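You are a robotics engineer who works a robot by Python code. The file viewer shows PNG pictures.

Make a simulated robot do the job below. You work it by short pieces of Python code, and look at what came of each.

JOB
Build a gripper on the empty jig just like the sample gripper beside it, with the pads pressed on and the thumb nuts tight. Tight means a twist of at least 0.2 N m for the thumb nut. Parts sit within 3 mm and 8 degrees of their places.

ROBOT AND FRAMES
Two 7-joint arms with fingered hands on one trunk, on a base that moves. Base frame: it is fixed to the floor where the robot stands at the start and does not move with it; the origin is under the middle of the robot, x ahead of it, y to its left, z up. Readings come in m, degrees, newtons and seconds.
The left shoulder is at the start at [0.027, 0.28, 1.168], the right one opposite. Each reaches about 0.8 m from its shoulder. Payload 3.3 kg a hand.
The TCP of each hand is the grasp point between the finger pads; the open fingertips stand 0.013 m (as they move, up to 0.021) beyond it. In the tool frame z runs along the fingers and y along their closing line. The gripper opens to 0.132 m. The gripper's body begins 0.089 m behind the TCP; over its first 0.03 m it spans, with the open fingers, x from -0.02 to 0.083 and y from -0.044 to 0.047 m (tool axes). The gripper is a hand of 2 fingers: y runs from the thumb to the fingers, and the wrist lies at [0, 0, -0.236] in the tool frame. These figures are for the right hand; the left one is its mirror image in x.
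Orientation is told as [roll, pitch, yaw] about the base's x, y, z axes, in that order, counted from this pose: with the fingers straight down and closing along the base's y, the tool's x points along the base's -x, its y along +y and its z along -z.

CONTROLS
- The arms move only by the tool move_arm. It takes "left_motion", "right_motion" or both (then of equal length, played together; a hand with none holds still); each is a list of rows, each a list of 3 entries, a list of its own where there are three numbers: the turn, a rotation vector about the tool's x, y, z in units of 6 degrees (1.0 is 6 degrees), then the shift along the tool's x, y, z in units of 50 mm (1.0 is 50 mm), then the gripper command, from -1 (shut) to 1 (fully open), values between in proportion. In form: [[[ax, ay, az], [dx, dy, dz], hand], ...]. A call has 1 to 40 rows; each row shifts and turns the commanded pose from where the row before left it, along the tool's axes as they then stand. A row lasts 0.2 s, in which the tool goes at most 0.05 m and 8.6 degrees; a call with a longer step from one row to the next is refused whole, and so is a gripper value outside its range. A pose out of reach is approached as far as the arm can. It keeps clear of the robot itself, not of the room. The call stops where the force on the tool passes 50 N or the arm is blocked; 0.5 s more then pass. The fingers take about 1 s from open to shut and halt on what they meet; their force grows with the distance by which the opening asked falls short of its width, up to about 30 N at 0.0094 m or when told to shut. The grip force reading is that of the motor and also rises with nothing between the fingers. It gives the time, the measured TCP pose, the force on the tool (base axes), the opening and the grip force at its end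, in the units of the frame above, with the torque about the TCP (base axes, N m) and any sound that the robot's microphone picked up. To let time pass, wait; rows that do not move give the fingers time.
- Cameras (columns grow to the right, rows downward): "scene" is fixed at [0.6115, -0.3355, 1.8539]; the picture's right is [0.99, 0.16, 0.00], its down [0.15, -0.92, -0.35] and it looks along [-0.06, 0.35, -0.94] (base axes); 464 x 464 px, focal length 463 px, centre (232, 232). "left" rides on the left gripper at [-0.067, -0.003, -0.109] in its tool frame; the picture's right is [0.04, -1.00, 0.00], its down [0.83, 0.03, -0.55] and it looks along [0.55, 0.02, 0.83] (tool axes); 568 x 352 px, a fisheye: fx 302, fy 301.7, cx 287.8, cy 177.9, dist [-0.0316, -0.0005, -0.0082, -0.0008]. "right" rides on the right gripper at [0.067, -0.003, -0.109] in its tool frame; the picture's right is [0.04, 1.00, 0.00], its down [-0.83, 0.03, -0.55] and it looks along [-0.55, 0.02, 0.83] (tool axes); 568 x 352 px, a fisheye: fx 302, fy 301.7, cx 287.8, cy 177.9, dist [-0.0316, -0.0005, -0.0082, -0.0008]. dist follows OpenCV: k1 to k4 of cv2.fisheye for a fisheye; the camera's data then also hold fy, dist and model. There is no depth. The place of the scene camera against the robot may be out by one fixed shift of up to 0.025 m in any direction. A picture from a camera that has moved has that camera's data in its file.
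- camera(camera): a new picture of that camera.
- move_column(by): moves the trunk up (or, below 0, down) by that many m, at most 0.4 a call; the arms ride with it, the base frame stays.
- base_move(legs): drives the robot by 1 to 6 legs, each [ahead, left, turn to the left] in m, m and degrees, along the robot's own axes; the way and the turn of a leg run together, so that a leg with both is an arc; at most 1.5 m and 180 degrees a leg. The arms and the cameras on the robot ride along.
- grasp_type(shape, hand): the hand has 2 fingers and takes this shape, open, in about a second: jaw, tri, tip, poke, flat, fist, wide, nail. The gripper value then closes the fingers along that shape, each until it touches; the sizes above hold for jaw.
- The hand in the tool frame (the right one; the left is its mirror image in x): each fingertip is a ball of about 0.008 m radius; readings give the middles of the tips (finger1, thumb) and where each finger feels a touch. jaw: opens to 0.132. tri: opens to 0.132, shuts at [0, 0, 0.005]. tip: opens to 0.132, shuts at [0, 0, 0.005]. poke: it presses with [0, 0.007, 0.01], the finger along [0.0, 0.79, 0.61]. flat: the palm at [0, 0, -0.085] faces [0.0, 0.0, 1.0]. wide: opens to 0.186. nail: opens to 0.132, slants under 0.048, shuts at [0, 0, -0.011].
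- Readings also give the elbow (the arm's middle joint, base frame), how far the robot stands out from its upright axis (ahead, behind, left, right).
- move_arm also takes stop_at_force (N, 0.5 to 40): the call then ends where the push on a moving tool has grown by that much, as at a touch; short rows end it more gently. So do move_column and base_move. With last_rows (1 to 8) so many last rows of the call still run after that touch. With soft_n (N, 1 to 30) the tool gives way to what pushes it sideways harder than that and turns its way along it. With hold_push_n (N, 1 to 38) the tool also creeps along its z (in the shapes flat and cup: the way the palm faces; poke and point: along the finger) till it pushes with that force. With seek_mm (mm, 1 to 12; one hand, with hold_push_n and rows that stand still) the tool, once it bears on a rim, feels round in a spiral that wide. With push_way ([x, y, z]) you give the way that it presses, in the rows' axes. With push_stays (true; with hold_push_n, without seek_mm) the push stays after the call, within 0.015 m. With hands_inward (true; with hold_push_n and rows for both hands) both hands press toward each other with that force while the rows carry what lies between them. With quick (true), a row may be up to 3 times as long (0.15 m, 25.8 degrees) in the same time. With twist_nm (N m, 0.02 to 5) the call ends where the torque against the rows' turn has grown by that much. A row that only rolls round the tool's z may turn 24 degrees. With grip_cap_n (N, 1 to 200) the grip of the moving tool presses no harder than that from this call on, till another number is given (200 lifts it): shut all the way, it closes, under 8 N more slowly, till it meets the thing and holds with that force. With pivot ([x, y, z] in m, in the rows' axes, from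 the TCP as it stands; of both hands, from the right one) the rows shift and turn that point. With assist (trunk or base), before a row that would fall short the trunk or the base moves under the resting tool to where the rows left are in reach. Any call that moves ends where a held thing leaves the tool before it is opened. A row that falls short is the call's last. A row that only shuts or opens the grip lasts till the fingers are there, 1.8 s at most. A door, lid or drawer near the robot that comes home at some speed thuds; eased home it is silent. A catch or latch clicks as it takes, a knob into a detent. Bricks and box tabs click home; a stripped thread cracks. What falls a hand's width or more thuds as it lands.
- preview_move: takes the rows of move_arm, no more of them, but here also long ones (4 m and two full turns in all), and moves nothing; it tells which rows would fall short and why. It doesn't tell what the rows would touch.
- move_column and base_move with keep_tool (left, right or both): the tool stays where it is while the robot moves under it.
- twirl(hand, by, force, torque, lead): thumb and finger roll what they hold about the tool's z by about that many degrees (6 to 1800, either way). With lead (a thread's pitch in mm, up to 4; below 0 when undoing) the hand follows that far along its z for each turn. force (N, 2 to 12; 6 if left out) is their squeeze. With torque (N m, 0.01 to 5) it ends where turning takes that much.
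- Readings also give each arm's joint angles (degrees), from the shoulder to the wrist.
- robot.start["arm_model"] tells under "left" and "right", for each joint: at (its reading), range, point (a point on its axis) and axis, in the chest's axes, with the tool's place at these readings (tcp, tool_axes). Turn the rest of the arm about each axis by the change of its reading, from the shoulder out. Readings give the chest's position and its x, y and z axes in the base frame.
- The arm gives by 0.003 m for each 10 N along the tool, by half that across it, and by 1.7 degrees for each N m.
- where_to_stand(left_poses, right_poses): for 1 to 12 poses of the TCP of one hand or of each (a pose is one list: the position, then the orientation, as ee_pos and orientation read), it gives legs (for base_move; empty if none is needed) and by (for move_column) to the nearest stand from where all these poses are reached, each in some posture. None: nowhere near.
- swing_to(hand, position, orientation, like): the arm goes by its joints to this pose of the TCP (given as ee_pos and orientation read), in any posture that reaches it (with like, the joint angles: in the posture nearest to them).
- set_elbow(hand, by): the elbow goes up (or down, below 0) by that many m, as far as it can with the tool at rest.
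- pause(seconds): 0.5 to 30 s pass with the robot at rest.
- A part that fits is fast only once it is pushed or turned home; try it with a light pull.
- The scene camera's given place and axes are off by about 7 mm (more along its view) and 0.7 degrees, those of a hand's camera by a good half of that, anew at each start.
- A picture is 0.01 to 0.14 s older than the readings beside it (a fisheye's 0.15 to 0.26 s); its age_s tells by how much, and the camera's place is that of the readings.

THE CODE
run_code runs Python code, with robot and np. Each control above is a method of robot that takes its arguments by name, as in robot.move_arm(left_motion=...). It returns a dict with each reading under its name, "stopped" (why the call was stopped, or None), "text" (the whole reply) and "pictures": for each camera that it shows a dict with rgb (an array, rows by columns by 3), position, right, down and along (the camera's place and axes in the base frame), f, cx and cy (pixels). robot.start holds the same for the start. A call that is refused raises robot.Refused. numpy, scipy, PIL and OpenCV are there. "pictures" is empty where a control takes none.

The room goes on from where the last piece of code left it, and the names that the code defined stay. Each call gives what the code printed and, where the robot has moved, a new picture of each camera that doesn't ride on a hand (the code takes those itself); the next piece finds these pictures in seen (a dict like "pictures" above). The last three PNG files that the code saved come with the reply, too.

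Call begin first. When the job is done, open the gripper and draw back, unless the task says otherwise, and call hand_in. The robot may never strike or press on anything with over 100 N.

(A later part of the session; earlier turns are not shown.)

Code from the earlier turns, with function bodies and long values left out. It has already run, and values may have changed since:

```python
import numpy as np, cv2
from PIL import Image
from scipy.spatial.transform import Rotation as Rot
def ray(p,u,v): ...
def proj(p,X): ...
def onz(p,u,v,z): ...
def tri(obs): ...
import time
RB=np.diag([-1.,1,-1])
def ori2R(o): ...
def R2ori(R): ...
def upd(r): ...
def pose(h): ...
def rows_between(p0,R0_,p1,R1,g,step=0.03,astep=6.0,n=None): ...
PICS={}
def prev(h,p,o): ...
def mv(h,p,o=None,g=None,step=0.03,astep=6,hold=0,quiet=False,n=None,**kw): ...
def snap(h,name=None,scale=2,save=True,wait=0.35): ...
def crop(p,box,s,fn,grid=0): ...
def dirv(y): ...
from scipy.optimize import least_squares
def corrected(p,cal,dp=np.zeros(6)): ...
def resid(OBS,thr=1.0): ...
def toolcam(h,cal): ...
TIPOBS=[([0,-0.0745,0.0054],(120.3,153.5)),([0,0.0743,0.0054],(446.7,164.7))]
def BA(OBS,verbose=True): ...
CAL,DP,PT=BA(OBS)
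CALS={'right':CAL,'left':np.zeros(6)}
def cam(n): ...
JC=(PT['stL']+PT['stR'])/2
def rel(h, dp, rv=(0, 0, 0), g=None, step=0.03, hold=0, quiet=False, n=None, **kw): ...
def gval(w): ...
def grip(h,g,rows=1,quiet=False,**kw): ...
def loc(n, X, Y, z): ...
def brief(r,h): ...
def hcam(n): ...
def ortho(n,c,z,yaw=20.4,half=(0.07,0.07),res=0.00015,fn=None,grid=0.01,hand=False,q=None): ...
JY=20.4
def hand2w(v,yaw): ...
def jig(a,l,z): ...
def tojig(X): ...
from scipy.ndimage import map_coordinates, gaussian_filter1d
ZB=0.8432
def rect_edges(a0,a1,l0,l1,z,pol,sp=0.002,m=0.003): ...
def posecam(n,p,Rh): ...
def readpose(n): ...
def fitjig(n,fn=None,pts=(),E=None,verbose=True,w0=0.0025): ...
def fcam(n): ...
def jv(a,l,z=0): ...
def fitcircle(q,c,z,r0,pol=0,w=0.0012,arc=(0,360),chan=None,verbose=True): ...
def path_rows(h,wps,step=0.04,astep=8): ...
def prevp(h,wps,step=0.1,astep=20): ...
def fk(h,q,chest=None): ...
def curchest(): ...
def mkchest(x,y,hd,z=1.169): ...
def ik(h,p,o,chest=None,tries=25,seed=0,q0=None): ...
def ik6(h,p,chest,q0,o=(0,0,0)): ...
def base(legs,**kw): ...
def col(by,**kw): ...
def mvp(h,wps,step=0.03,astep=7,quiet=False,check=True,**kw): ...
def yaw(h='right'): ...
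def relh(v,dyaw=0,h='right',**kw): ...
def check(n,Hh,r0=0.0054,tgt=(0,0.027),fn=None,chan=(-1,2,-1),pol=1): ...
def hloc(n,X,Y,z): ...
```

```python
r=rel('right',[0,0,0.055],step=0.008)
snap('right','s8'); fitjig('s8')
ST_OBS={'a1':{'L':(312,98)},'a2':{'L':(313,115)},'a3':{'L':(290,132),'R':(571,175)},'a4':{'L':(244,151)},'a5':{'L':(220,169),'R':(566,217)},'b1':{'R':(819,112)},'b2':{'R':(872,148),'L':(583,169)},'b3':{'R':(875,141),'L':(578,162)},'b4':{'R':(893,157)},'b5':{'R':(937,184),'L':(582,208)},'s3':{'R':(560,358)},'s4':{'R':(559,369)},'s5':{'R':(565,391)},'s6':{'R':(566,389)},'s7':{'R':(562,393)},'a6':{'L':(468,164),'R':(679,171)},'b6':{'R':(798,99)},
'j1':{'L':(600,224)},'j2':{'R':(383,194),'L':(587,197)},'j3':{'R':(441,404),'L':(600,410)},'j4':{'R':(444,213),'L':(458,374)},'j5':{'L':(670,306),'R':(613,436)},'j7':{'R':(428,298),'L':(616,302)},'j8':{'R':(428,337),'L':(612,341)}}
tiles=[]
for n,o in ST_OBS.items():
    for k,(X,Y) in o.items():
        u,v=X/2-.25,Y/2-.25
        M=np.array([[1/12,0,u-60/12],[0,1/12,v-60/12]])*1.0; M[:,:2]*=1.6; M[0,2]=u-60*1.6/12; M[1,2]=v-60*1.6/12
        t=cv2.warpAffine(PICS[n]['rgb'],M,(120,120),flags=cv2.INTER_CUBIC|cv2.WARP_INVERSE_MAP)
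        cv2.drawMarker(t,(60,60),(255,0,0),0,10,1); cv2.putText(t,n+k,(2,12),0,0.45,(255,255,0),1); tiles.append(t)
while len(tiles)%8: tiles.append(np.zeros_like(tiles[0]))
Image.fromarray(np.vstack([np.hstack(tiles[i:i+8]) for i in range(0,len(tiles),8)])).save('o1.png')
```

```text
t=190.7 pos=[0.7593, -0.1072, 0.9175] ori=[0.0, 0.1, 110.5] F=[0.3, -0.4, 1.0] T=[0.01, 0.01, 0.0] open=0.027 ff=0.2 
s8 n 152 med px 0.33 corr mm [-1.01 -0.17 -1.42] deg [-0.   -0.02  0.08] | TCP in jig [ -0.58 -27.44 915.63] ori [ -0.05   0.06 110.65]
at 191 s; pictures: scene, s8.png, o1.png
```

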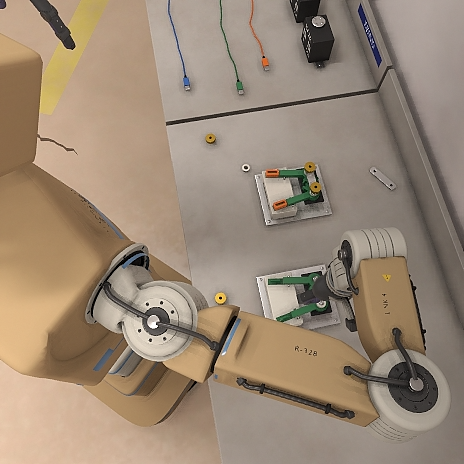

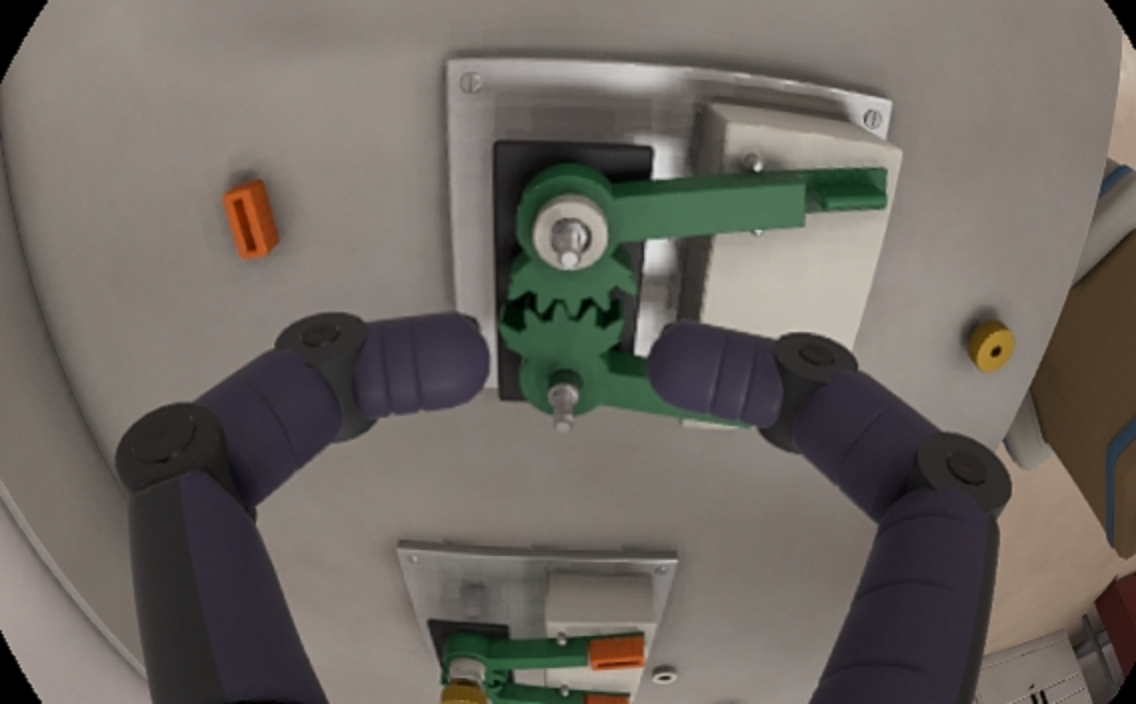

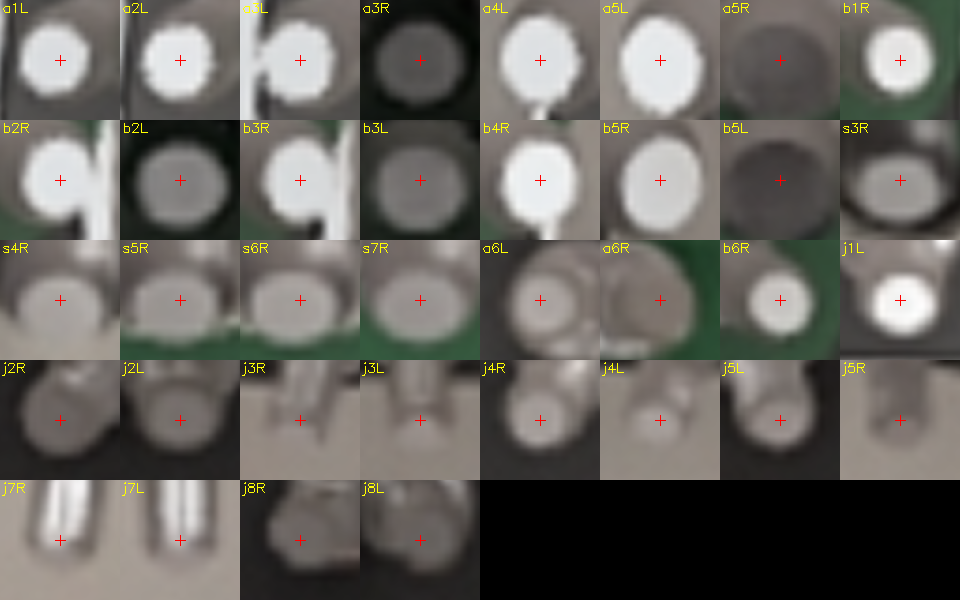

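```python
OFF=dict(a1L=(-6,0),a2L=(-2,2),a3L=(-2,1),a3R=(-1,3),a4L=(0,0),a5L=(1,5),a5R=(0,8),b1R=(0,0),b2R=(-2,-2),b2L=(1,5),b3R=(2,0),b3L=(1,8),b4R=(0,2),b5R=(1,4),b5L=(-1,10),s3R=(-4,8),s4R=(-1,9),s5R=(-3,7),s6R=(-5,7),s7R=(1,6),a6L=(0,3),b6R=(1,3),j1L=(3,3),j2R=(-3,3),j2L=(0,4),j3R=(0,15),j3L=(0,15),j4R=(-1,3),j4L=(-3,7),j5L=(1,2),j5R=(0,8),j7R=(0,13),j7L=(0,17))
STUV={n:{k:np.array(v)/2-.25+np.array(OFF[n+k])/7.5 for k,v in o.items() if n+k in OFF} for n,o in ST_OBS.items()}
# model: [black a0,a1,l0,l1, t_black, white a0,a1,l0,l1, crease inset, studz, zwhite, yaw, da, dl, zb]
M0=np.array([-0.0238,0.0238,-0.0478,0.0478,0.004,-0.106,-0.045,-0.058,0.058,0.0003,0.880,ZB,0,0,0,ZB])
def edge_table():
    T=[]
    for body,(a0,a1,l0,l1) in enumerate([(-0.0235,0.0235,-0.0475,0.0475),(-0.106,-0.045,-0.058,0.058)]):
        for a in np.arange(a0+0.003,a1-0.0029,0.002): T+= [(body,2,a),(body,3,a)]
        for l in np.arange(l0+0.003,l1-0.0029,0.002): T+= [(body,0,l),(body,1,l)]
    return np.array(T)
ET=edge_table()
def jw(M,A,L,Z):
    y=JY+np.degrees(M[12]); return np.array([JC[0],JC[1],0])+(A+M[13])[:,None]*dirv(y)+(L+M[14])[:,None]*dirv(y+90)+Z[:,None]*np.array([0,0,1.])
def edge_pts(M,campos,T=None):
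    T=ET if T is None else T
    body=T[:,0].astype(int);side=T[:,1].astype(int);s=T[:,2]
    off=M[np.where(body==0,0,5)+side]; sg=np.where(side%2==0,-1.,1.)
    cj=tojig(campos); cc=np.where(side<2,cj[0],cj[1]); facing=(cc-off)*sg>0
    off=off-sg*M[9]*(facing&(body==1))
    Z=np.where(body==0,M[15]-M[4]*facing,M[11])
    X=jw(M,np.where(side<2,off,s),np.where(side<2,s,off),Z)
    N=sg[:,None]*np.where((side<2)[:,None],dirv(JY),dirv(JY+90))
    return X,N,np.where(body==0,1,-1),facing
def measure(n,q,M,w):
    rgb=PICS[n]['rgb'].astype(float); gray=rgb.mean(2); rr,gg,bb=[rgb[...,i] for i in range(3)]
    bad=(gg>rr*1.15+3)|((bb>gg*1.12+3))|(rr>bb*1.6+10)
    bad=cv2.dilate(cv2.morphologyEx(bad.astype(np.uint8),cv2.MORPH_OPEN,np.ones((2,2),np.uint8)),np.ones((5,5),np.uint8))
    X,Nn,pol,fc=edge_pts(M,q['position'])
    s=np.arange(-w-0.0004,w+0.00041,0.0001)
    uv=proj(q,(X[:,None,:]+s[None,:,None]*Nn[:,None,:]).reshape(-1,3)).reshape(len(X),len(s),2)
    I=map_coordinates(gray,[uv[...,1],uv[...,0]],order=1,cval=np.nan)
    Bd=map_coordinates(bad,[uv[...,1],uv[...,0]],order=0,cval=1).max(1)
    g=gaussian_filter1d(np.nan_to_num(I),2.5,axis=1,order=1,mode='nearest')*pol[:,None]
    k=g[:,4:-4].argmax(1)+4; gm=g[np.arange(len(X)),k]
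    idx=np.where((Bd==0)&~np.isnan(I).any(1)&(gm>1.0)&(k>4)&(k<len(s)-5))[0]
    gl,gr=g[idx,k[idx]-1],g[idx,k[idx]+1]; so=s[k[idx]]+0.5*(gl-gr)/(gl-2*gm[idx]+gr-1e-9)*0.0001
    P=X[idx]+so[:,None]*Nn[idx]; tgt=proj(q,P); tg=proj(q,P+0.001*np.cross(Nn[idx],[0,0,1.]))-tgt; tg/=np.linalg.norm(tg,axis=1)[:,None]
    wt=np.where((pol[idx]<0)&fc[idx],0.5,1.0)
    return idx,tgt,np.stack([-tg[:,1],tg[:,0]],1),wt
def camfrom(cal,p,Rh):
    q=toolcam('right',cal); q['position']=p+Rh@RB@q['position']
    for k in ('right','down','along'): q[k]=Rh@RB@q[k]
    return q
names=list(STUV); RP={n:readpose(n) for n in names}
x=np.concatenate([CAL,M0]+[np.r_[PICS[n]['fit'][0]-RP[n][0],np.zeros(3)] for n in names])
def unpack(x,i): d=x[22+6*i:28+6*i]; n=names[i]; return camfrom(x[:6],RP[n][0]+d[:3],Rot.from_rotvec(d[3:]).as_matrix()@RP[n][1]),d
from scipy.sparse import lil_matrix
t0=time.time()
for it,w in enumerate((0.002,0.0012)):
    MS=[measure(n,unpack(x,i)[0],x[6:22],w) for i,n in enumerate(names)]
    def res(x,parts=False):
        M=x[6:22]; out=[np.r_[x[:3]/0.008,x[3:6]/0.006,(M-M0)/0.003,((proj(toolcam('right',x[:6]),[t[0] for t in TIPOBS])-np.array([t[1] for t in TIPOBS]))/0.8).ravel()]]
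        for i,n in enumerate(names):
            q,d=unpack(x,i); idx,tgt,nr,wt=MS[i]
            e=((proj(q,edge_pts(M,q['position'],ET[idx])[0])-tgt)*nr).sum(1)/0.4
            o=[d[:3]/0.0008,d[3:]/0.0025,0.4*wt*np.sign(e)*np.sqrt(2*np.log1p(e*e/2))]
            for k,uv in STUV[n].items(): o.append((proj(q,jw(M,np.zeros(1),np.array([0.027 if k=='L' else -0.027]),M[10:11]))[0]-uv)/0.35)
            out.append(np.concatenate(o))
        return out if parts else np.concatenate(out)
    P_=res(x,True); S=lil_matrix((sum(map(len,P_)),len(x)),dtype=int); S[:,:22]=1; k=len(P_[0])
    for i in range(len(names)): S[k:k+len(P_[i+1]),22+6*i:28+6*i]=1; k+=len(P_[i+1])
    from scipy.optimize._numdiff import approx_derivative, group_columns
    grp=group_columns(S)
    s=least_squares(res,x,jac=lambda x:approx_derivative(res,x,method='2-point',abs_step=1e-6,sparsity=(S,grp)).toarray(),x_scale=0.001,max_nfev=25); x=s.x
    print(time.time()-t0,s.cost,'cal',x[:3]*1e3,np.degrees(x[3:6]),'M',x[6:22]*1e3)
for i,n in enumerate(names):
    q,d=unpack(x,i); print(n,(d[:3]*1e3).round(2),np.degrees(d[3:]).round(2),[(proj(q,jw(x[6:22],np.zeros(1),np.array([0.027 if k=='L' else -0.027]),x[16:17]))[0]-uv).round(2) for k,uv in STUV[n].items()])
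XJ=x.copy()
```

```text
10.35290789604187 214.88229202125677 cal [1.6304 0.7139 9.9204] [-0.277  -0.0776  0.0717] M [ -23.7496   23.6291  -47.6824   47.6076    2.6087 -105.9017  -44.5761
  -57.8773   57.6491    0.1634  881.4184  844.1135    2.6448    0.6086
    0.4118  843.8609]
16.734745979309082 192.85298221755758 cal [1.6284 0.6556 9.9175] [-0.3008 -0.0755  0.0752] M [ -23.7586   23.6325  -47.6945   47.609     2.517  -105.8226  -44.6255
  -57.7425   57.5168    0.0639  881.3976  844.2434    2.6997    0.5997
    0.4081  843.8232]
a1 [ 0.01 -0.66  0.59] [-0.02  0.03  0.02] [array([-0.03, -0.16])]
a2 [ 0.43 -1.01  0.63] [-0.04  0.02  0.  ] [array([ 0.01, -0.07])]
a3 [-0.02  0.45  1.78] [ 0.05  0.03 -0.  ] [array([-0.12,  0.06]), array([ 0.05, -0.03])]
a4 [ 0.19 -0.07 -0.39] [ 0.04 -0.02 -0.03] [array([ 0.06, -0.02])]
a5 [-0.41 -0.3  -0.5 ] [ 0.01 -0.05 -0.12] [array([ 0.03, -0.16]), array([0.  , 0.26])]
b1 [-0.    1.08  1.84] [-0.06  0.01  0.04] [array([-0.17,  0.04])]
b2 [-0.82  0.36  0.69] [-0.01  0.03 -0.06] [array([ 0.01, -0.08]), array([0.01, 0.1 ])]
b3 [ 0.75 -0.28 -1.27] [-0.03 -0.03 -0.29] [array([-0.13,  0.22]), array([-0.03, -0.18])]
b4 [ 0.81  0.81 -0.24] [-0.02  0.01 -0.01] [array([-0.11, -0.03])]
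b5 [-0.55  0.83 -0.3 ] [-0.06 -0.03  0.02] [array([ 0.07, -0.02]), array([-0.18, -0.06])]
s3 [-0.91 -0.32  0.38] [-0.02 -0.01  0.03] [array([0.12, 0.08])]
s4 [-0.11 -0.15  0.24] [-0.02 -0.02  0.01] [array([0.05, 0.07])]
s5 [-0.03 -0.13 -0.63] [-0.02  0.07  0.05] [array([-0.24, -0.08])]
s6 [-0.43 -0.63 -0.02] [-0.04  0.07  0.06] [array([-0.2 ,  0.04])]
s7 [-0.37 -0.43 -0.78] [-0.03  0.01  0.06] [array([-0.15,  0.06])]
a6 [-0.24  0.39 -0.51] [ 0.1  -0.02  0.03] [array([0.2 , 0.13])]
b6 [ 0.37  0.53 -0.45] [-0.04  0.03  0.06] [array([-0.24, -0.02])]
j1 [ 0.65  0.12 -0.78] [ 0.08 -0.   -0.18] [array([ 0.1 , -0.24])]
j2 [-0.88 -0.38  0.6 ] [-0.05 -0.13  0.35] [array([-0.09,  0.33]), array([ 0.11, -0.99])]
j3 [1.78 0.34 0.33] [ 0.02 -0.09  0.  ] [array([-0.46,  0.03]), array([ 0.14, -0.58])]
j4 [ 0.38  0.23 -1.43] [ 0.06 -0.03 -0.29] [array([ 0.31, -0.31]), array([-0.07, -0.28])]
j5 [0.84 0.13 0.38] [ 0.03 -0.01  0.13] [array([-0.17, -0.08]), array([0.36, 0.46])]
j7 [-0.72 -0.39  0.29] [-0.11  0.02  0.09] [array([0.06, 0.62]), array([0.14, 0.28])]
j8 [-0.38 -0.16 -0.52] [-0.05  0.06  0.05] []
at 191 s; pictures: none, as the robot has not moved
```

```python
CAL=XJ[:6].copy(); CALS['right']=CAL; MJ=XJ[6:22].copy()
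JC=jw(MJ,np.zeros(1),np.zeros(1),np.zeros(1))[0]; JY=JY+np.degrees(MJ[12]); MJ[12:15]=0; ZST=MJ[10]; ZB=0.8440
def fitjig(n,fn=None,pts=(),verbose=True):
    p0,Rh0=readpose(n); x=np.zeros(6)
    mk=lambda x: posecam(n,p0+x[:3],Rot.from_rotvec(x[3:]).as_matrix()@Rh0)
    for w in (0.003,0.0016,0.001):
        idx,tgt,nr,wt=measure(n,mk(x),MJ,w)
        def res(x):
            q=mk(x); e=((proj(q,edge_pts(MJ,q['position'],ET[idx])[0])-tgt)*nr).sum(1)/0.4
            o=[x[:3]/0.0009,x[3:]/0.0022,0.4*wt*np.sign(e)*np.sqrt(2*np.log1p(e*e/2))]
            for P3,uv2 in pts: o.append((proj(q,P3)[0]-(np.array(uv2)/2-.25))/0.5)
            return np.concatenate(o)
        x=least_squares(res,x,x_scale=0.001).x
    q=mk(x); e=((proj(q,edge_pts(MJ,q['position'],ET[idx])[0])-tgt)*nr).sum(1)
    p=p0+x[:3];Rh=Rot.from_rotvec(x[3:]).as_matrix()@Rh0
    if verbose: print(n,'n',len(idx),'med px',round(float(np.median(abs(e))),2),'corr mm',(x[:3]*1e3).round(2),'| TCP in jig',(tojig(p)*1e3).round(2),'ori',R2ori(Rh@RB).round(2))
    if fn:
        im=np.array(Image.fromarray(PICS[n]['rgb']).resize((1136,704),Image.BICUBIC))
        for (u,v),ee in zip(tgt,e): cv2.circle(im,(int(u*2+1),int(v*2+1)),1,(0,255,0) if abs(ee)<0.6 else (255,0,0),-1)
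        for u,v in proj(q,[jig(0,0.027,ZST),jig(0,-0.027,ZST)]): cv2.drawMarker(im,(int(u*2+1),int(v*2+1)),(255,0,255),0,10,1)
        Image.fromarray(im).save(fn)
    PICS[n]['fit']=(p,Rh); return p,Rh
for n in ['s7','s8','s5','b5','a5','j3']:
    fitjig(n)
    for k,uv in STUV.get(n,{}).items(): print('   stud',k,(tojig(onz(fcam(n),*uv,ZST))*1e3).round(2))
for z in (0.864,0.865,0.866): 
    for n in ('s7','s8'): c,_=fitcircle(fcam(n),jig(0,-0.027,0),z,0.010,pol=-1,chan=(1,-0.5,0.5),arc=(JY+20,JY+160),verbose=False); print(z,n,(tojig(c)*1e3).round(2),_)
r=mvp('right',[([0.62,0.03,0.925],[0,0,110]),([0.546,0.216,0.925],[0,0,20.5]),([0.546,0.216,0.85],[0,0,20.5])])
snap('right','w2a')
```

```text
s7 n 116 med px 0.18 corr mm [-0.42 -0.47 -0.78] | TCP in jig [ -1.03 -28.67 862.03] ori [ -0.03   0.1  110.54]
   stud R [ -0.12 -27.03 881.4 ]
s8 n 155 med px 0.17 corr mm [-0.11 -0.16 -0.6 ] | TCP in jig [ -0.41 -28.15 916.44] ori [ -0.03   0.06 110.54]
s5 n 121 med px 0.17 corr mm [-0.12 -0.17 -0.54] | TCP in jig [ -0.8  -28.71 862.75] ori [ -0.01   0.16 110.51]
   stud R [ -0.22 -26.89 881.4 ]
b5 n 158 med px 0.2 corr mm [-0.54  0.77 -0.25] | TCP in jig [-32.52  33.64 857.59] ori [  -0.25   -0.15 -169.73]
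   stud R [ -0.06 -27.06 881.4 ]
   stud L [ -0.09  26.87 881.4 ]
a5 n 173 med px 0.18 corr mm [-0.37 -0.29 -0.54] | TCP in jig [-30.32 -33.44 859.69] ori [  -0.11   -0.34 -149.78]
   stud L [ -0.04  26.99 881.4 ]
   stud R [  0.13 -26.97 881.4 ]
j3 n 276 med px 0.22 corr mm [1.88 0.45 0.46] | TCP in jig [-66.03  15.95 935.96] ori [-0.14 -0.34 19.79]
   stud R [  0.11 -26.63 881.4 ]
   stud L [  0.67  27.   881.4 ]
0.864 s7 [ -0.26 -25.21 864.  ] 0.010109622493057378
0.864 s8 [ -0.18 -25.85 864.  ] 0.01010763992974207
0.865 s7 [ -0.26 -25.86 865.  ] 0.010013569908304171
0.865 s8 [ -0.17 -26.25 865.  ] 0.010034284985205805
0.866 s7 [ -0.24 -26.41 866.  ] 0.009843993228325645
0.866 s8 [ -0.17 -26.66 866.  ] 0.009968251611172896
t=196.4 pos=[0.5458, 0.214, 0.8512] ori=[0.0, 0.0, 20.5] F=[0.0, 0.5, -0.3] T=[0.02, -0.02, 0.0] open=0.027 ff=0.1 
[84.9, -3.0, -114.7, 47.7, -67.6, 11.4, 99.3]
at 196 s; pictures: scene, w2a.png
```

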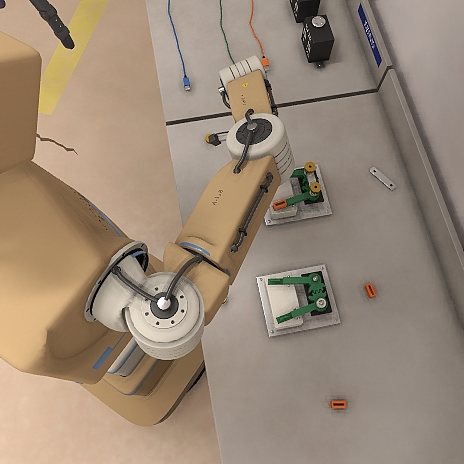

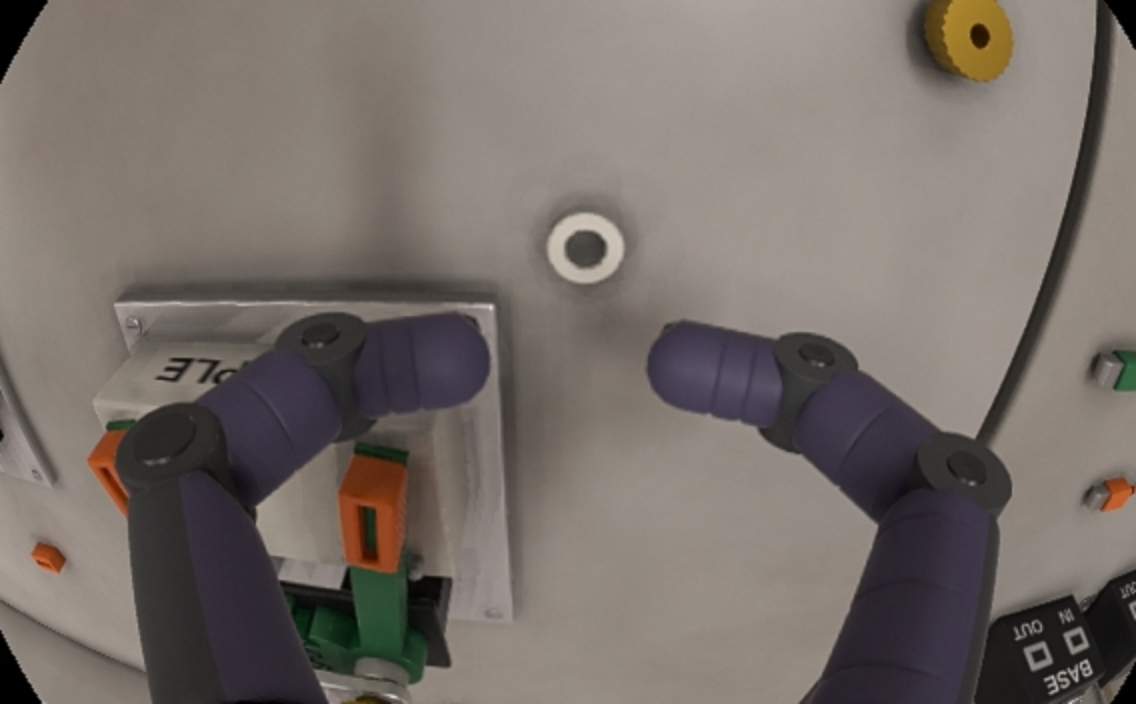

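```python
zt=0.8085-pose('right')[0][2]
c=hloc('w2a',586,248,zt); c,rr=fitcircle(hcam('w2a'),c,zt,0.0098,pol=-1)
print('plate edge',hloc('w2a',490,303,0.809-pose('right')[0][2])*1e3,hloc('w2a',300,303,0.809-pose('right')[0][2])*1e3)
r=relh([c[0],c[1]+0.0003,-0.032],-20,g=gval(0.029),step=0.008,hold=1)
snap('right','w2b')
zt=0.8085-pose('right')[0][2]
c,rr=fitcircle(hcam('w2b'),[0,0],zt,0.0098,pol=-1,w=0.003)
r=relh([c[0],c[1]+0.0003,-0.008],step=0.004)
r=relh([0,0,-0.018],step=0.001,stop_at_force=2); print(r['right_fingertips'])
snap('right','w2c')
c,rr=fitcircle(hcam('w2c'),[0,0],0.0105,0.0054,pol=1,w=0.002)
```

```text
circle [  1.5    3.75 -42.7 ] dia 19.81 med 0.093
plate edge [ 18.3684 -21.3473 -42.2   ] [ 19.4728 -78.5176 -42.2   ]
t=197.9 pos=[0.5438, 0.2203, 0.819] ori=[0.2, 0.3, 0.9] F=[0.0, -0.7, 0.4] T=[-0.02, 0.01, -0.03] open=0.027 ff=0.0 
circle [  0.56  -0.44 -10.5 ] dia 19.77 med 0.071
t=199.3 pos=[0.5465, 0.2198, 0.8118] ori=[0.1, 0.1, 0.5] F=[0.8, 0.1, -0.3] T=[0.04, -0.02, -0.02] open=0.027 ff=0.0 
t=203.7 pos=[0.5464, 0.2204, 0.7972] ori=[0.0, 0.1, 0.5] F=[-0.5, 0.1, 2.2] T=[0.0, 0.0, 0.02] open=0.0284 ff=0.1 stopped in row 19 (right hand): the force on the tool changed by as much as was asked; the commanded pose now lies on the row's line, as far along as the tool got|right_touch: [[-0.0013, 0.0165, -0.0028], [0.0005, -0.0235, -0.0032]]
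[[0.0008, 0.0215, -0.0113], [0.0002, -0.0229, -0.0116]]
circle [-1.53  0.14 10.5 ] dia 10.78 med 0.051
at 204 s; pictures: scene, w2b.png, w2c.png
```

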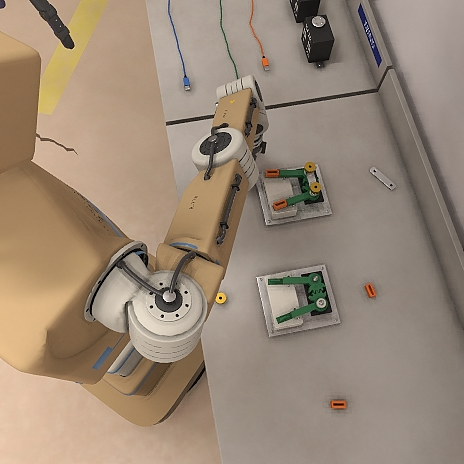

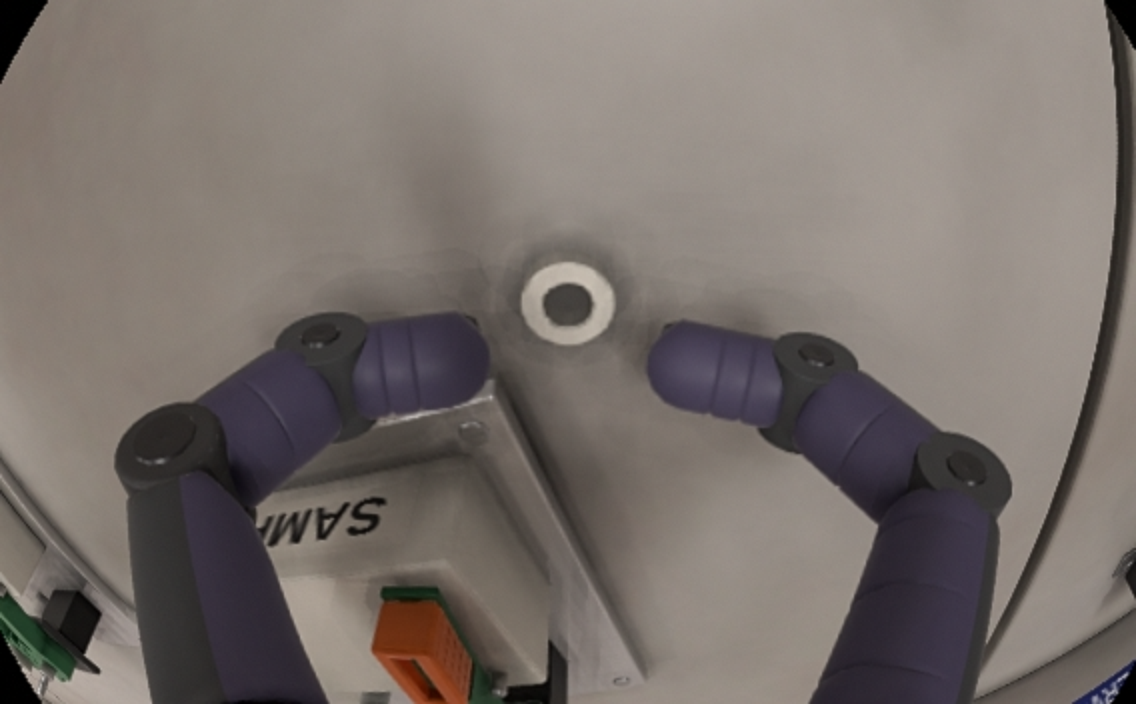

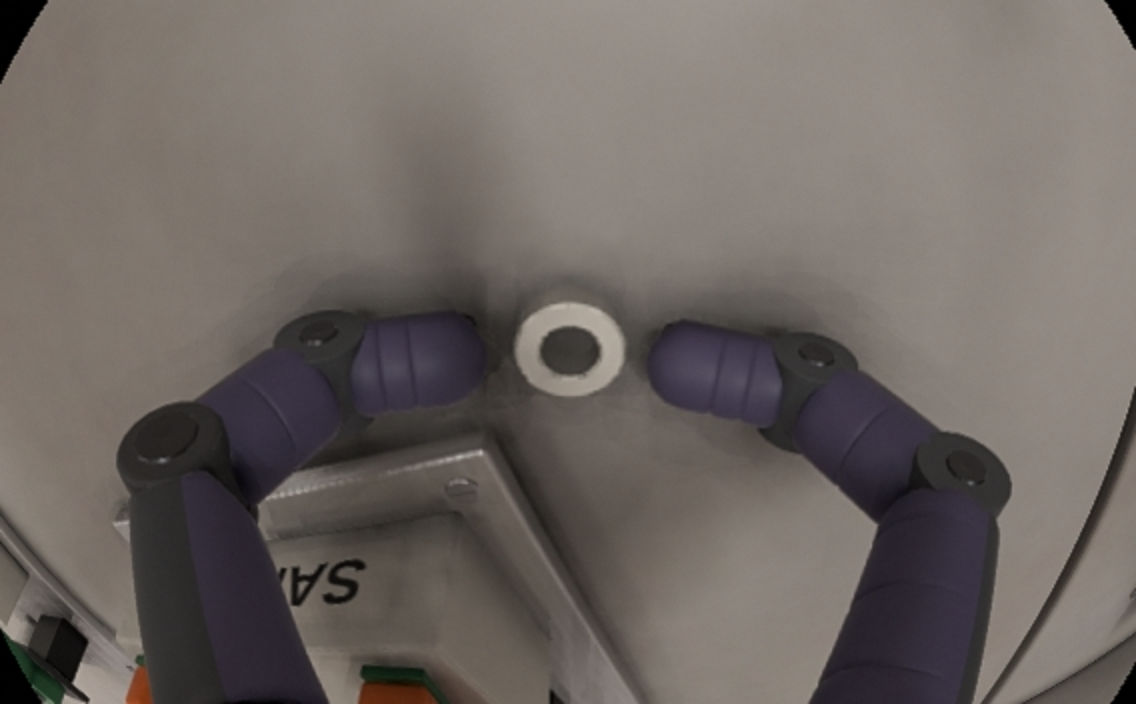

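```python
r=relh([0,0,0.0025],hold=1)
r=relh([-0.0014,0.0003,0],hold=1)
snap('right','w2d',save=False); c,rr=fitcircle(hcam('w2d'),[0,0],0.0083,0.0054,pol=1,w=0.002)
r=grip('right',-1,rows=4,grip_cap_n=5)
snap('right','w2e')
r=rel('right',[0,0,0.016],step=0.008,hold=6); print(r['right_fingertips'])
snap('right','w2f')
ortho('w2f',[0,0],0.0083,yaw=0,hand=True,half=(0.025,0.04),res=0.00008,grid=0.005,fn='o1.png');
```

```text
t=204.2 pos=[0.5478, 0.2193, 0.7993] ori=[0.1, 0.1, 0.5] F=[-1.7, -0.1, 0.8] T=[0.0, -0.04, 0.01] open=0.0294 ff=0.1 
t=205.0 pos=[0.5468, 0.2198, 0.7985] ori=[0.1, 0.1, 0.5] F=[0.2, 1.0, 0.3] T=[-0.03, -0.01, -0.03] open=0.0291 ff=0.0 
circle [-0.58 -0.08  8.3 ] dia 10.72 med 0.074
t=206.5 pos=[0.5468, 0.2198, 0.7988] ori=[0.1, 0.1, 0.5] F=[-0.1, 0.4, 1.2] T=[0.01, 0.02, 0.01] open=0.0149 ff=4.9 right_mean force: [0.09, 0.1, 0.4]|right_touch: [[0.0017, 0.0092, -0.0066], [0.0019, -0.0106, -0.008]]
[[-0.0001, 0.0143, -0.0106], [0.0002, -0.0166, -0.0118]]
t=208.4 pos=[0.5451, 0.22, 0.817] ori=[0.1, 0.1, 0.5] F=[0.8, 0.0, -0.5] T=[-0.01, -0.03, -0.01] open=0.014 ff=4.8 right_mean force: [-0.09, -0.03, 0.09]|right_touch: [[0.0013, 0.0085, -0.0046], [0.0005, -0.011, -0.005]]
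[[-0.0001, 0.0143, -0.0106], [0.0002, -0.0166, -0.0118]]
at 208 s; pictures: scene, w2e.png, w2f.png, o1.png
```

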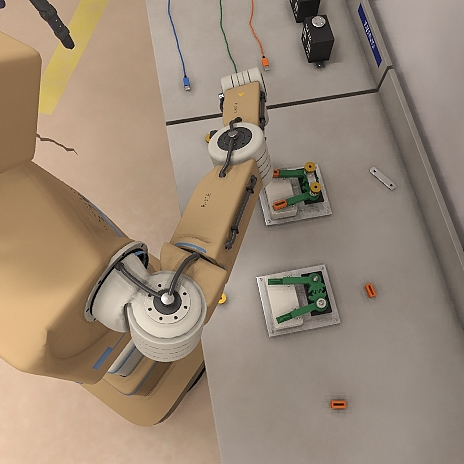

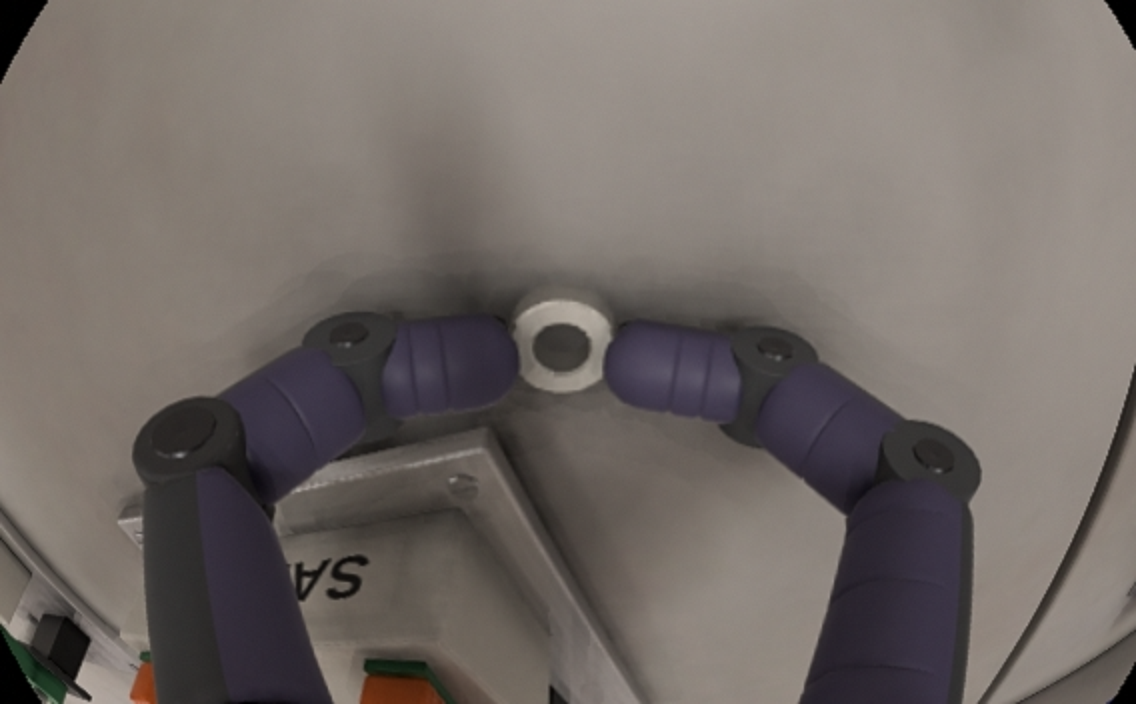

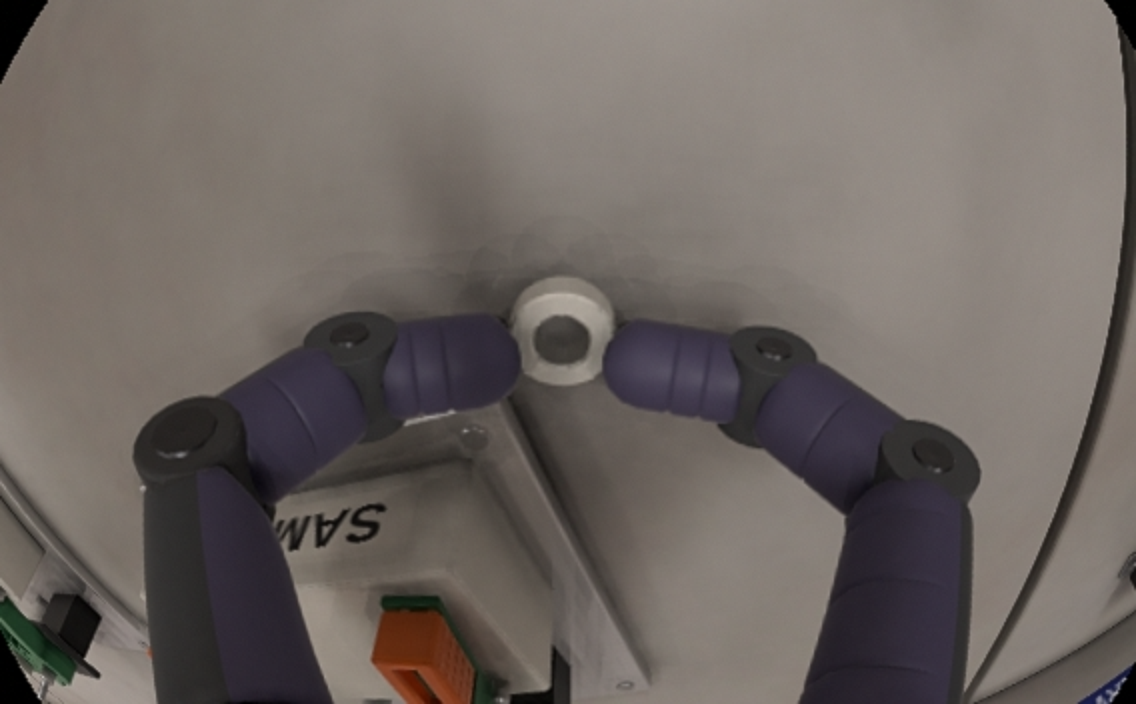

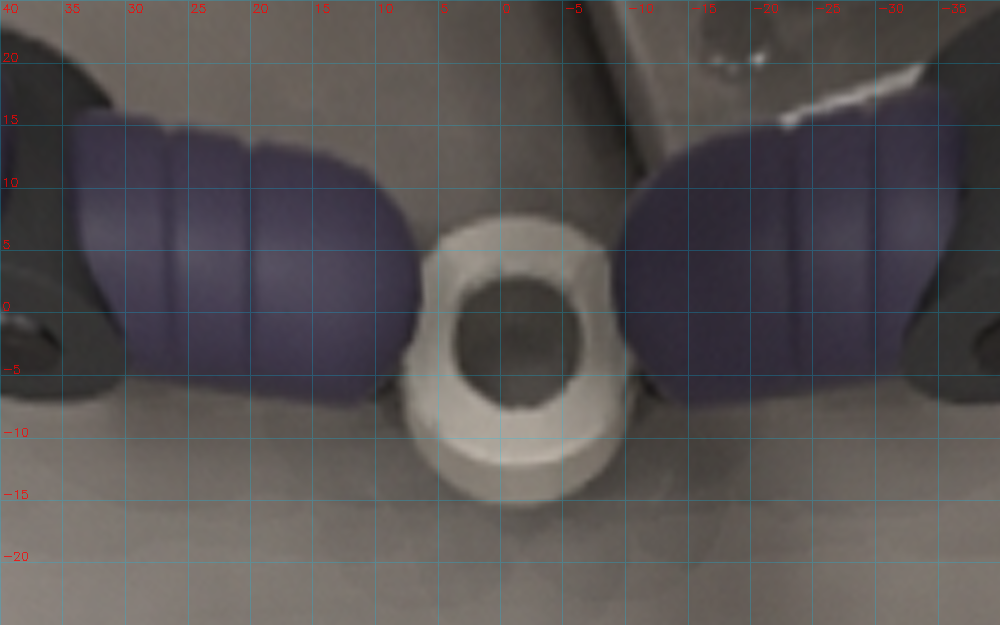

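```python
fitcircle(hcam('w2f'),[-0.002,-0.0015],0.0083,0.0053,pol=1,w=0.001)
for i in range(3):
    r=upd(robot.pause(seconds=2)); brief(r,'right')
    snap('right','w2g',save=(i==2)); fitcircle(hcam('w2g'),[-0.002,-0.0015],0.0083,0.0053,pol=1,w=0.0012)
```

```text
circle [-2.33 -1.4   8.3 ] dia 10.56 med 0.053
t=210.4 pos=[0.5451, 0.22, 0.817] ori=[0.1, 0.1, 0.5] F=[0.4, 0.7, -0.2] T=[-0.01, -0.01, 0.03] open=0.014 ff=4.7 right_mean force: [-0.01, 0.2, -0.07]|right_touch: [[0.0015, 0.0091, -0.005], [0.0019, -0.0115, -0.0048]]
circle [-2.32 -1.41  8.3 ] dia 10.58 med 0.053
t=212.4 pos=[0.5451, 0.22, 0.817] ori=[0.1, 0.1, 0.5] F=[0.4, -0.3, 0.1] T=[-0.02, 0.0, 0.0] open=0.0135 ff=5.1 right_mean force: [0.03, -0.02, -0.04]|right_touch: [[0.0018, 0.0076, -0.0038], [0.001, -0.0122, -0.0048]]
circle [-2.4 -2.2  8.3] dia 10.58 med 0.052
t=214.4 pos=[0.5451, 0.22, 0.817] ori=[0.1, 0.1, 0.5] F=[0.5, 0.0, -0.2] T=[-0.01, 0.02, -0.01] open=0.0135 ff=4.8 right_mean force: [0.04, 0.1, -0.02]|right_touch: [[0.002, 0.0084, -0.0043], [0.0004, -0.0124, -0.005]]
circle [-2.4 -2.2  8.3] dia 10.58 med 0.051
at 214 s; pictures: scene, w2g.png
```

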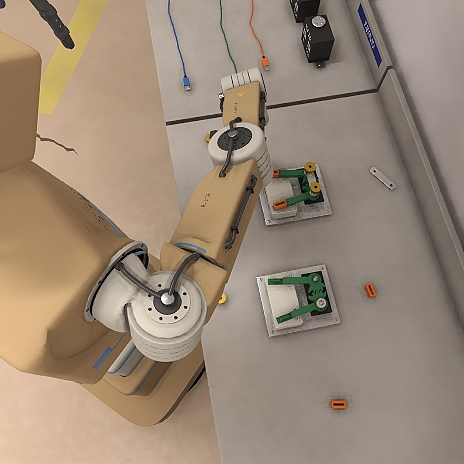

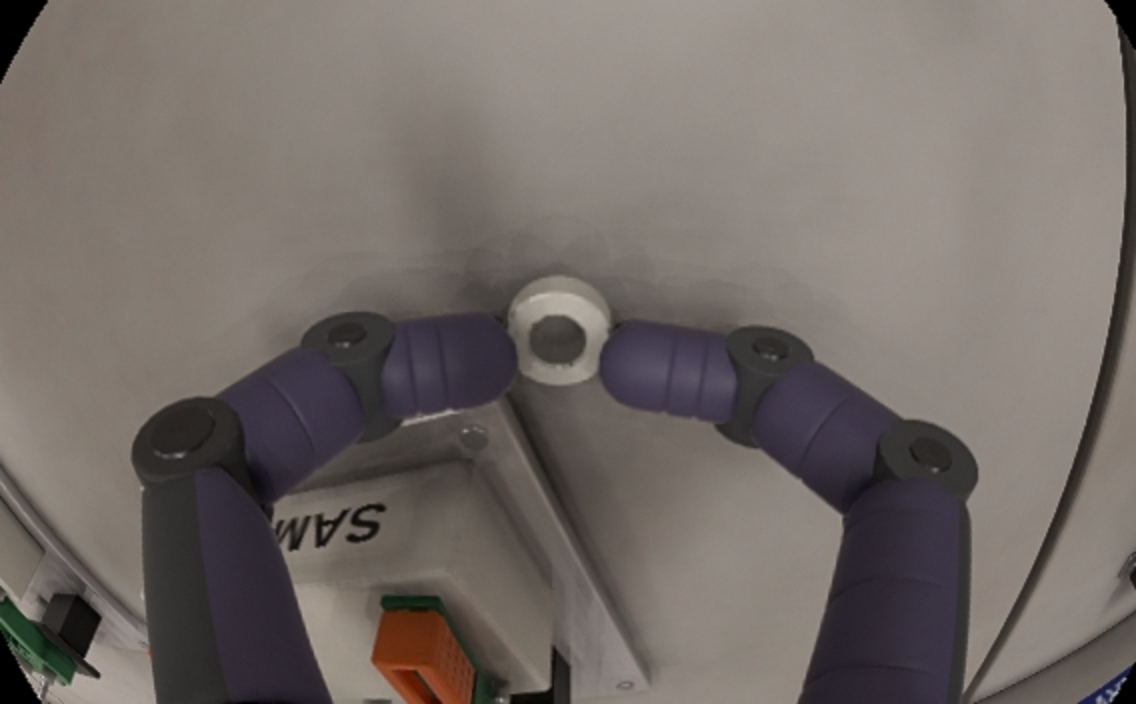

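```python
Hs=np.array([-0.0012,-0.0022,0.0064]); ys=JY+90
t=jig(0,0.027,0.89)-hand2w([Hs[0],Hs[1],0],ys)
r=mvp('right',[([0.54,0.218,0.91],[0,0,0.5]),([0.58,0.04,0.91],[0,0,60]),([t[0],t[1],0.91],[0,0,ys]),([t[0],t[1],0.890],[0,0,ys])],step=0.015,astep=6)
Hs,e=check('s9',Hs,tgt=(0,0.027),chan=None)
ortho('s9',[0,0],Hs[2],yaw=0,hand=True,half=(0.025,0.04),res=0.00008,grid=0.005,fn='o2.png');
```

```text
t=221.9 pos=[0.7401, -0.0586, 0.8872] ori=[0.0, 0.3, 110.4] F=[0.3, 0.5, 0.6] T=[-0.01, -0.03, -0.04] open=0.013 ff=4.9 right_touch: [[0.0024, 0.0081, -0.0037], [0.0014, -0.0116, -0.0042]]
[102.7, 65.5, -125.3, 115.4, -66.1, -5.7, 2.1]
s9 n 134 med px 0.16 corr mm [-0.04 -0.19  0.48] | TCP in jig [ -1.84  24.63 888.49] ori [  0.02   0.29 110.43]
circle [-1.83 -1.95  6.4 ] dia 10.81 med 0.092
hole in jig [  0.11  22.82 894.9 ] need [-0.11  4.18] hand yaw in jig 89.87
at 222 s; pictures: scene, s9.png, o2.png
```

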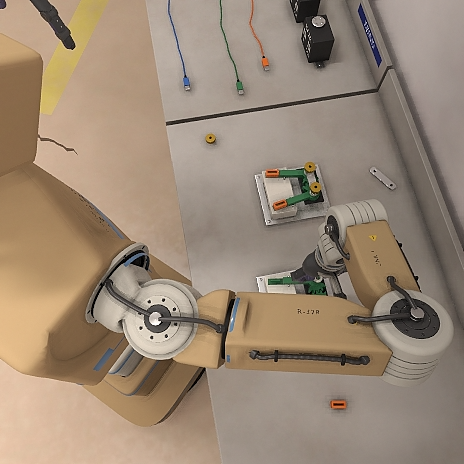

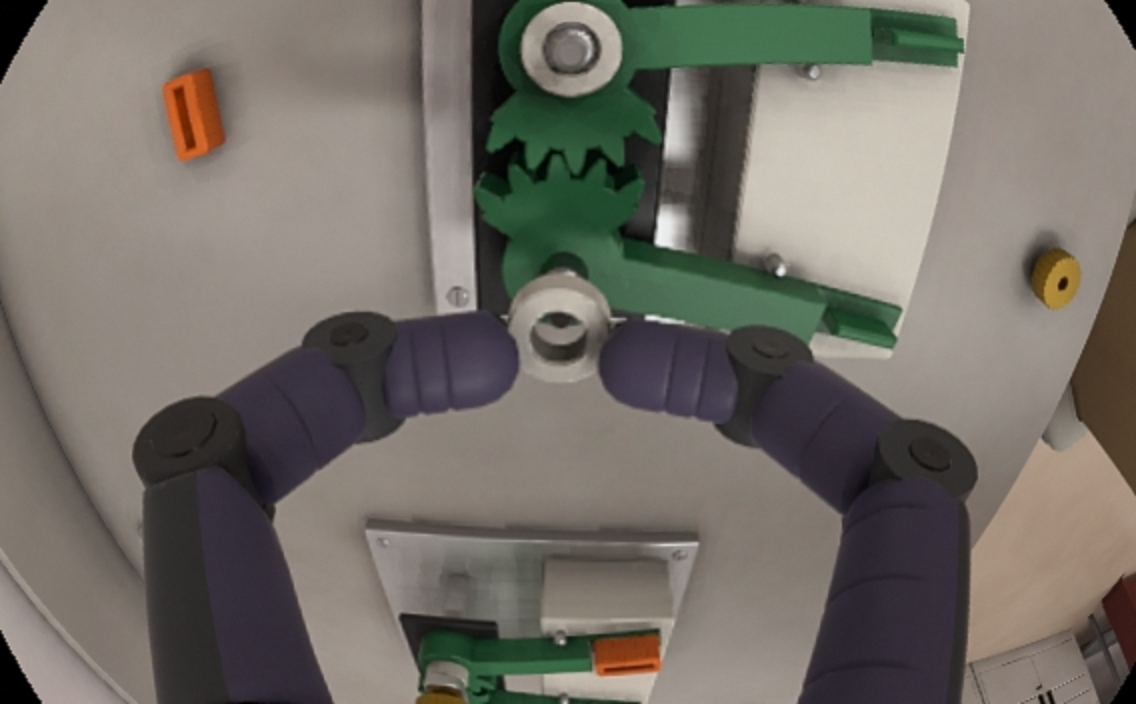

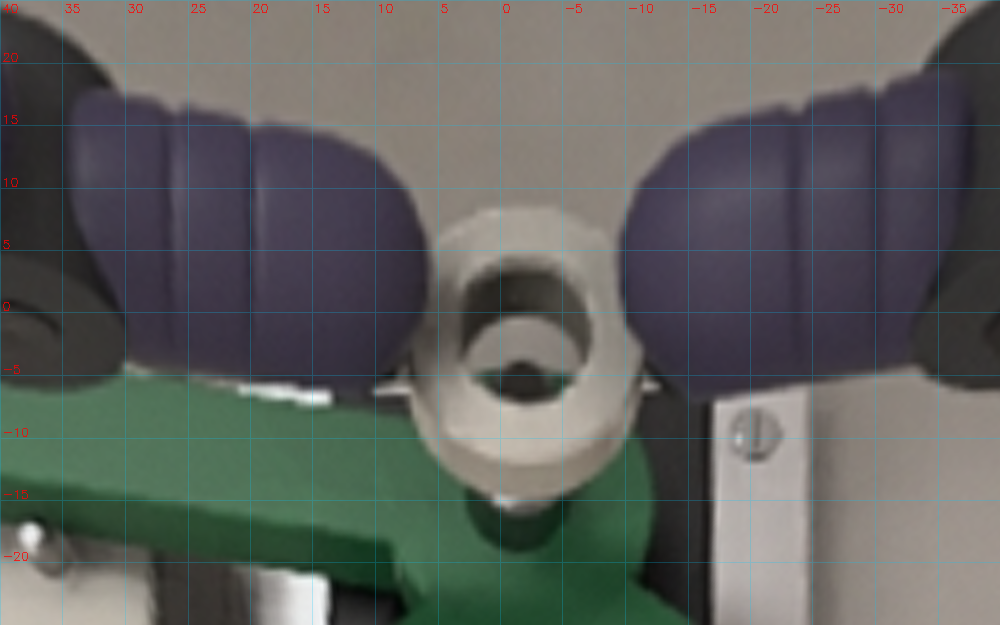

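```python
r=rel('right',jv(-0.0001,0.0034,-0.001),hold=1)
r=rel('right',jv(0,0,-0.016),step=0.0015,stop_at_force=2)
Hs,e=check('s10',Hs,tgt=(0,0.027),chan=None)
ortho('s10',[0,0],Hs[2],yaw=0,hand=True,half=(0.025,0.04),res=0.00008,grid=0.005,fn='o2.png');
```

```text
t=223.2 pos=[0.7374, -0.0534, 0.8877] ori=[0.0, 0.2, 110.4] F=[-0.1, -0.1, -0.6] T=[0.03, 0.0, 0.01] open=0.013 ff=5.0 right_touch: [[0.0019, 0.0083, -0.0042], [0.0011, -0.0114, -0.0038]]
t=225.9 pos=[0.7358, -0.0533, 0.8714] ori=[0.0, 0.2, 110.4] F=[0.6, 0.8, -0.9] T=[0.0, 0.0, -0.02] open=0.013 ff=5.1 right_touch: [[0.0018, 0.0077, -0.004], [0.0011, -0.0119, -0.0043]]
s10 n 124 med px 0.15 corr mm [ 0.8  -0.39 -2.04] | TCP in jig [ -2.62  30.2  869.29] ori [ -0.01   0.19 110.43]
circle [-1.85 -1.98  6.4 ] dia 10.97 med 0.127
hole in jig [ -0.65  28.37 875.69] need [ 0.65 -1.37] hand yaw in jig 89.87
at 226 s; pictures: scene, s10.png, o2.png
```

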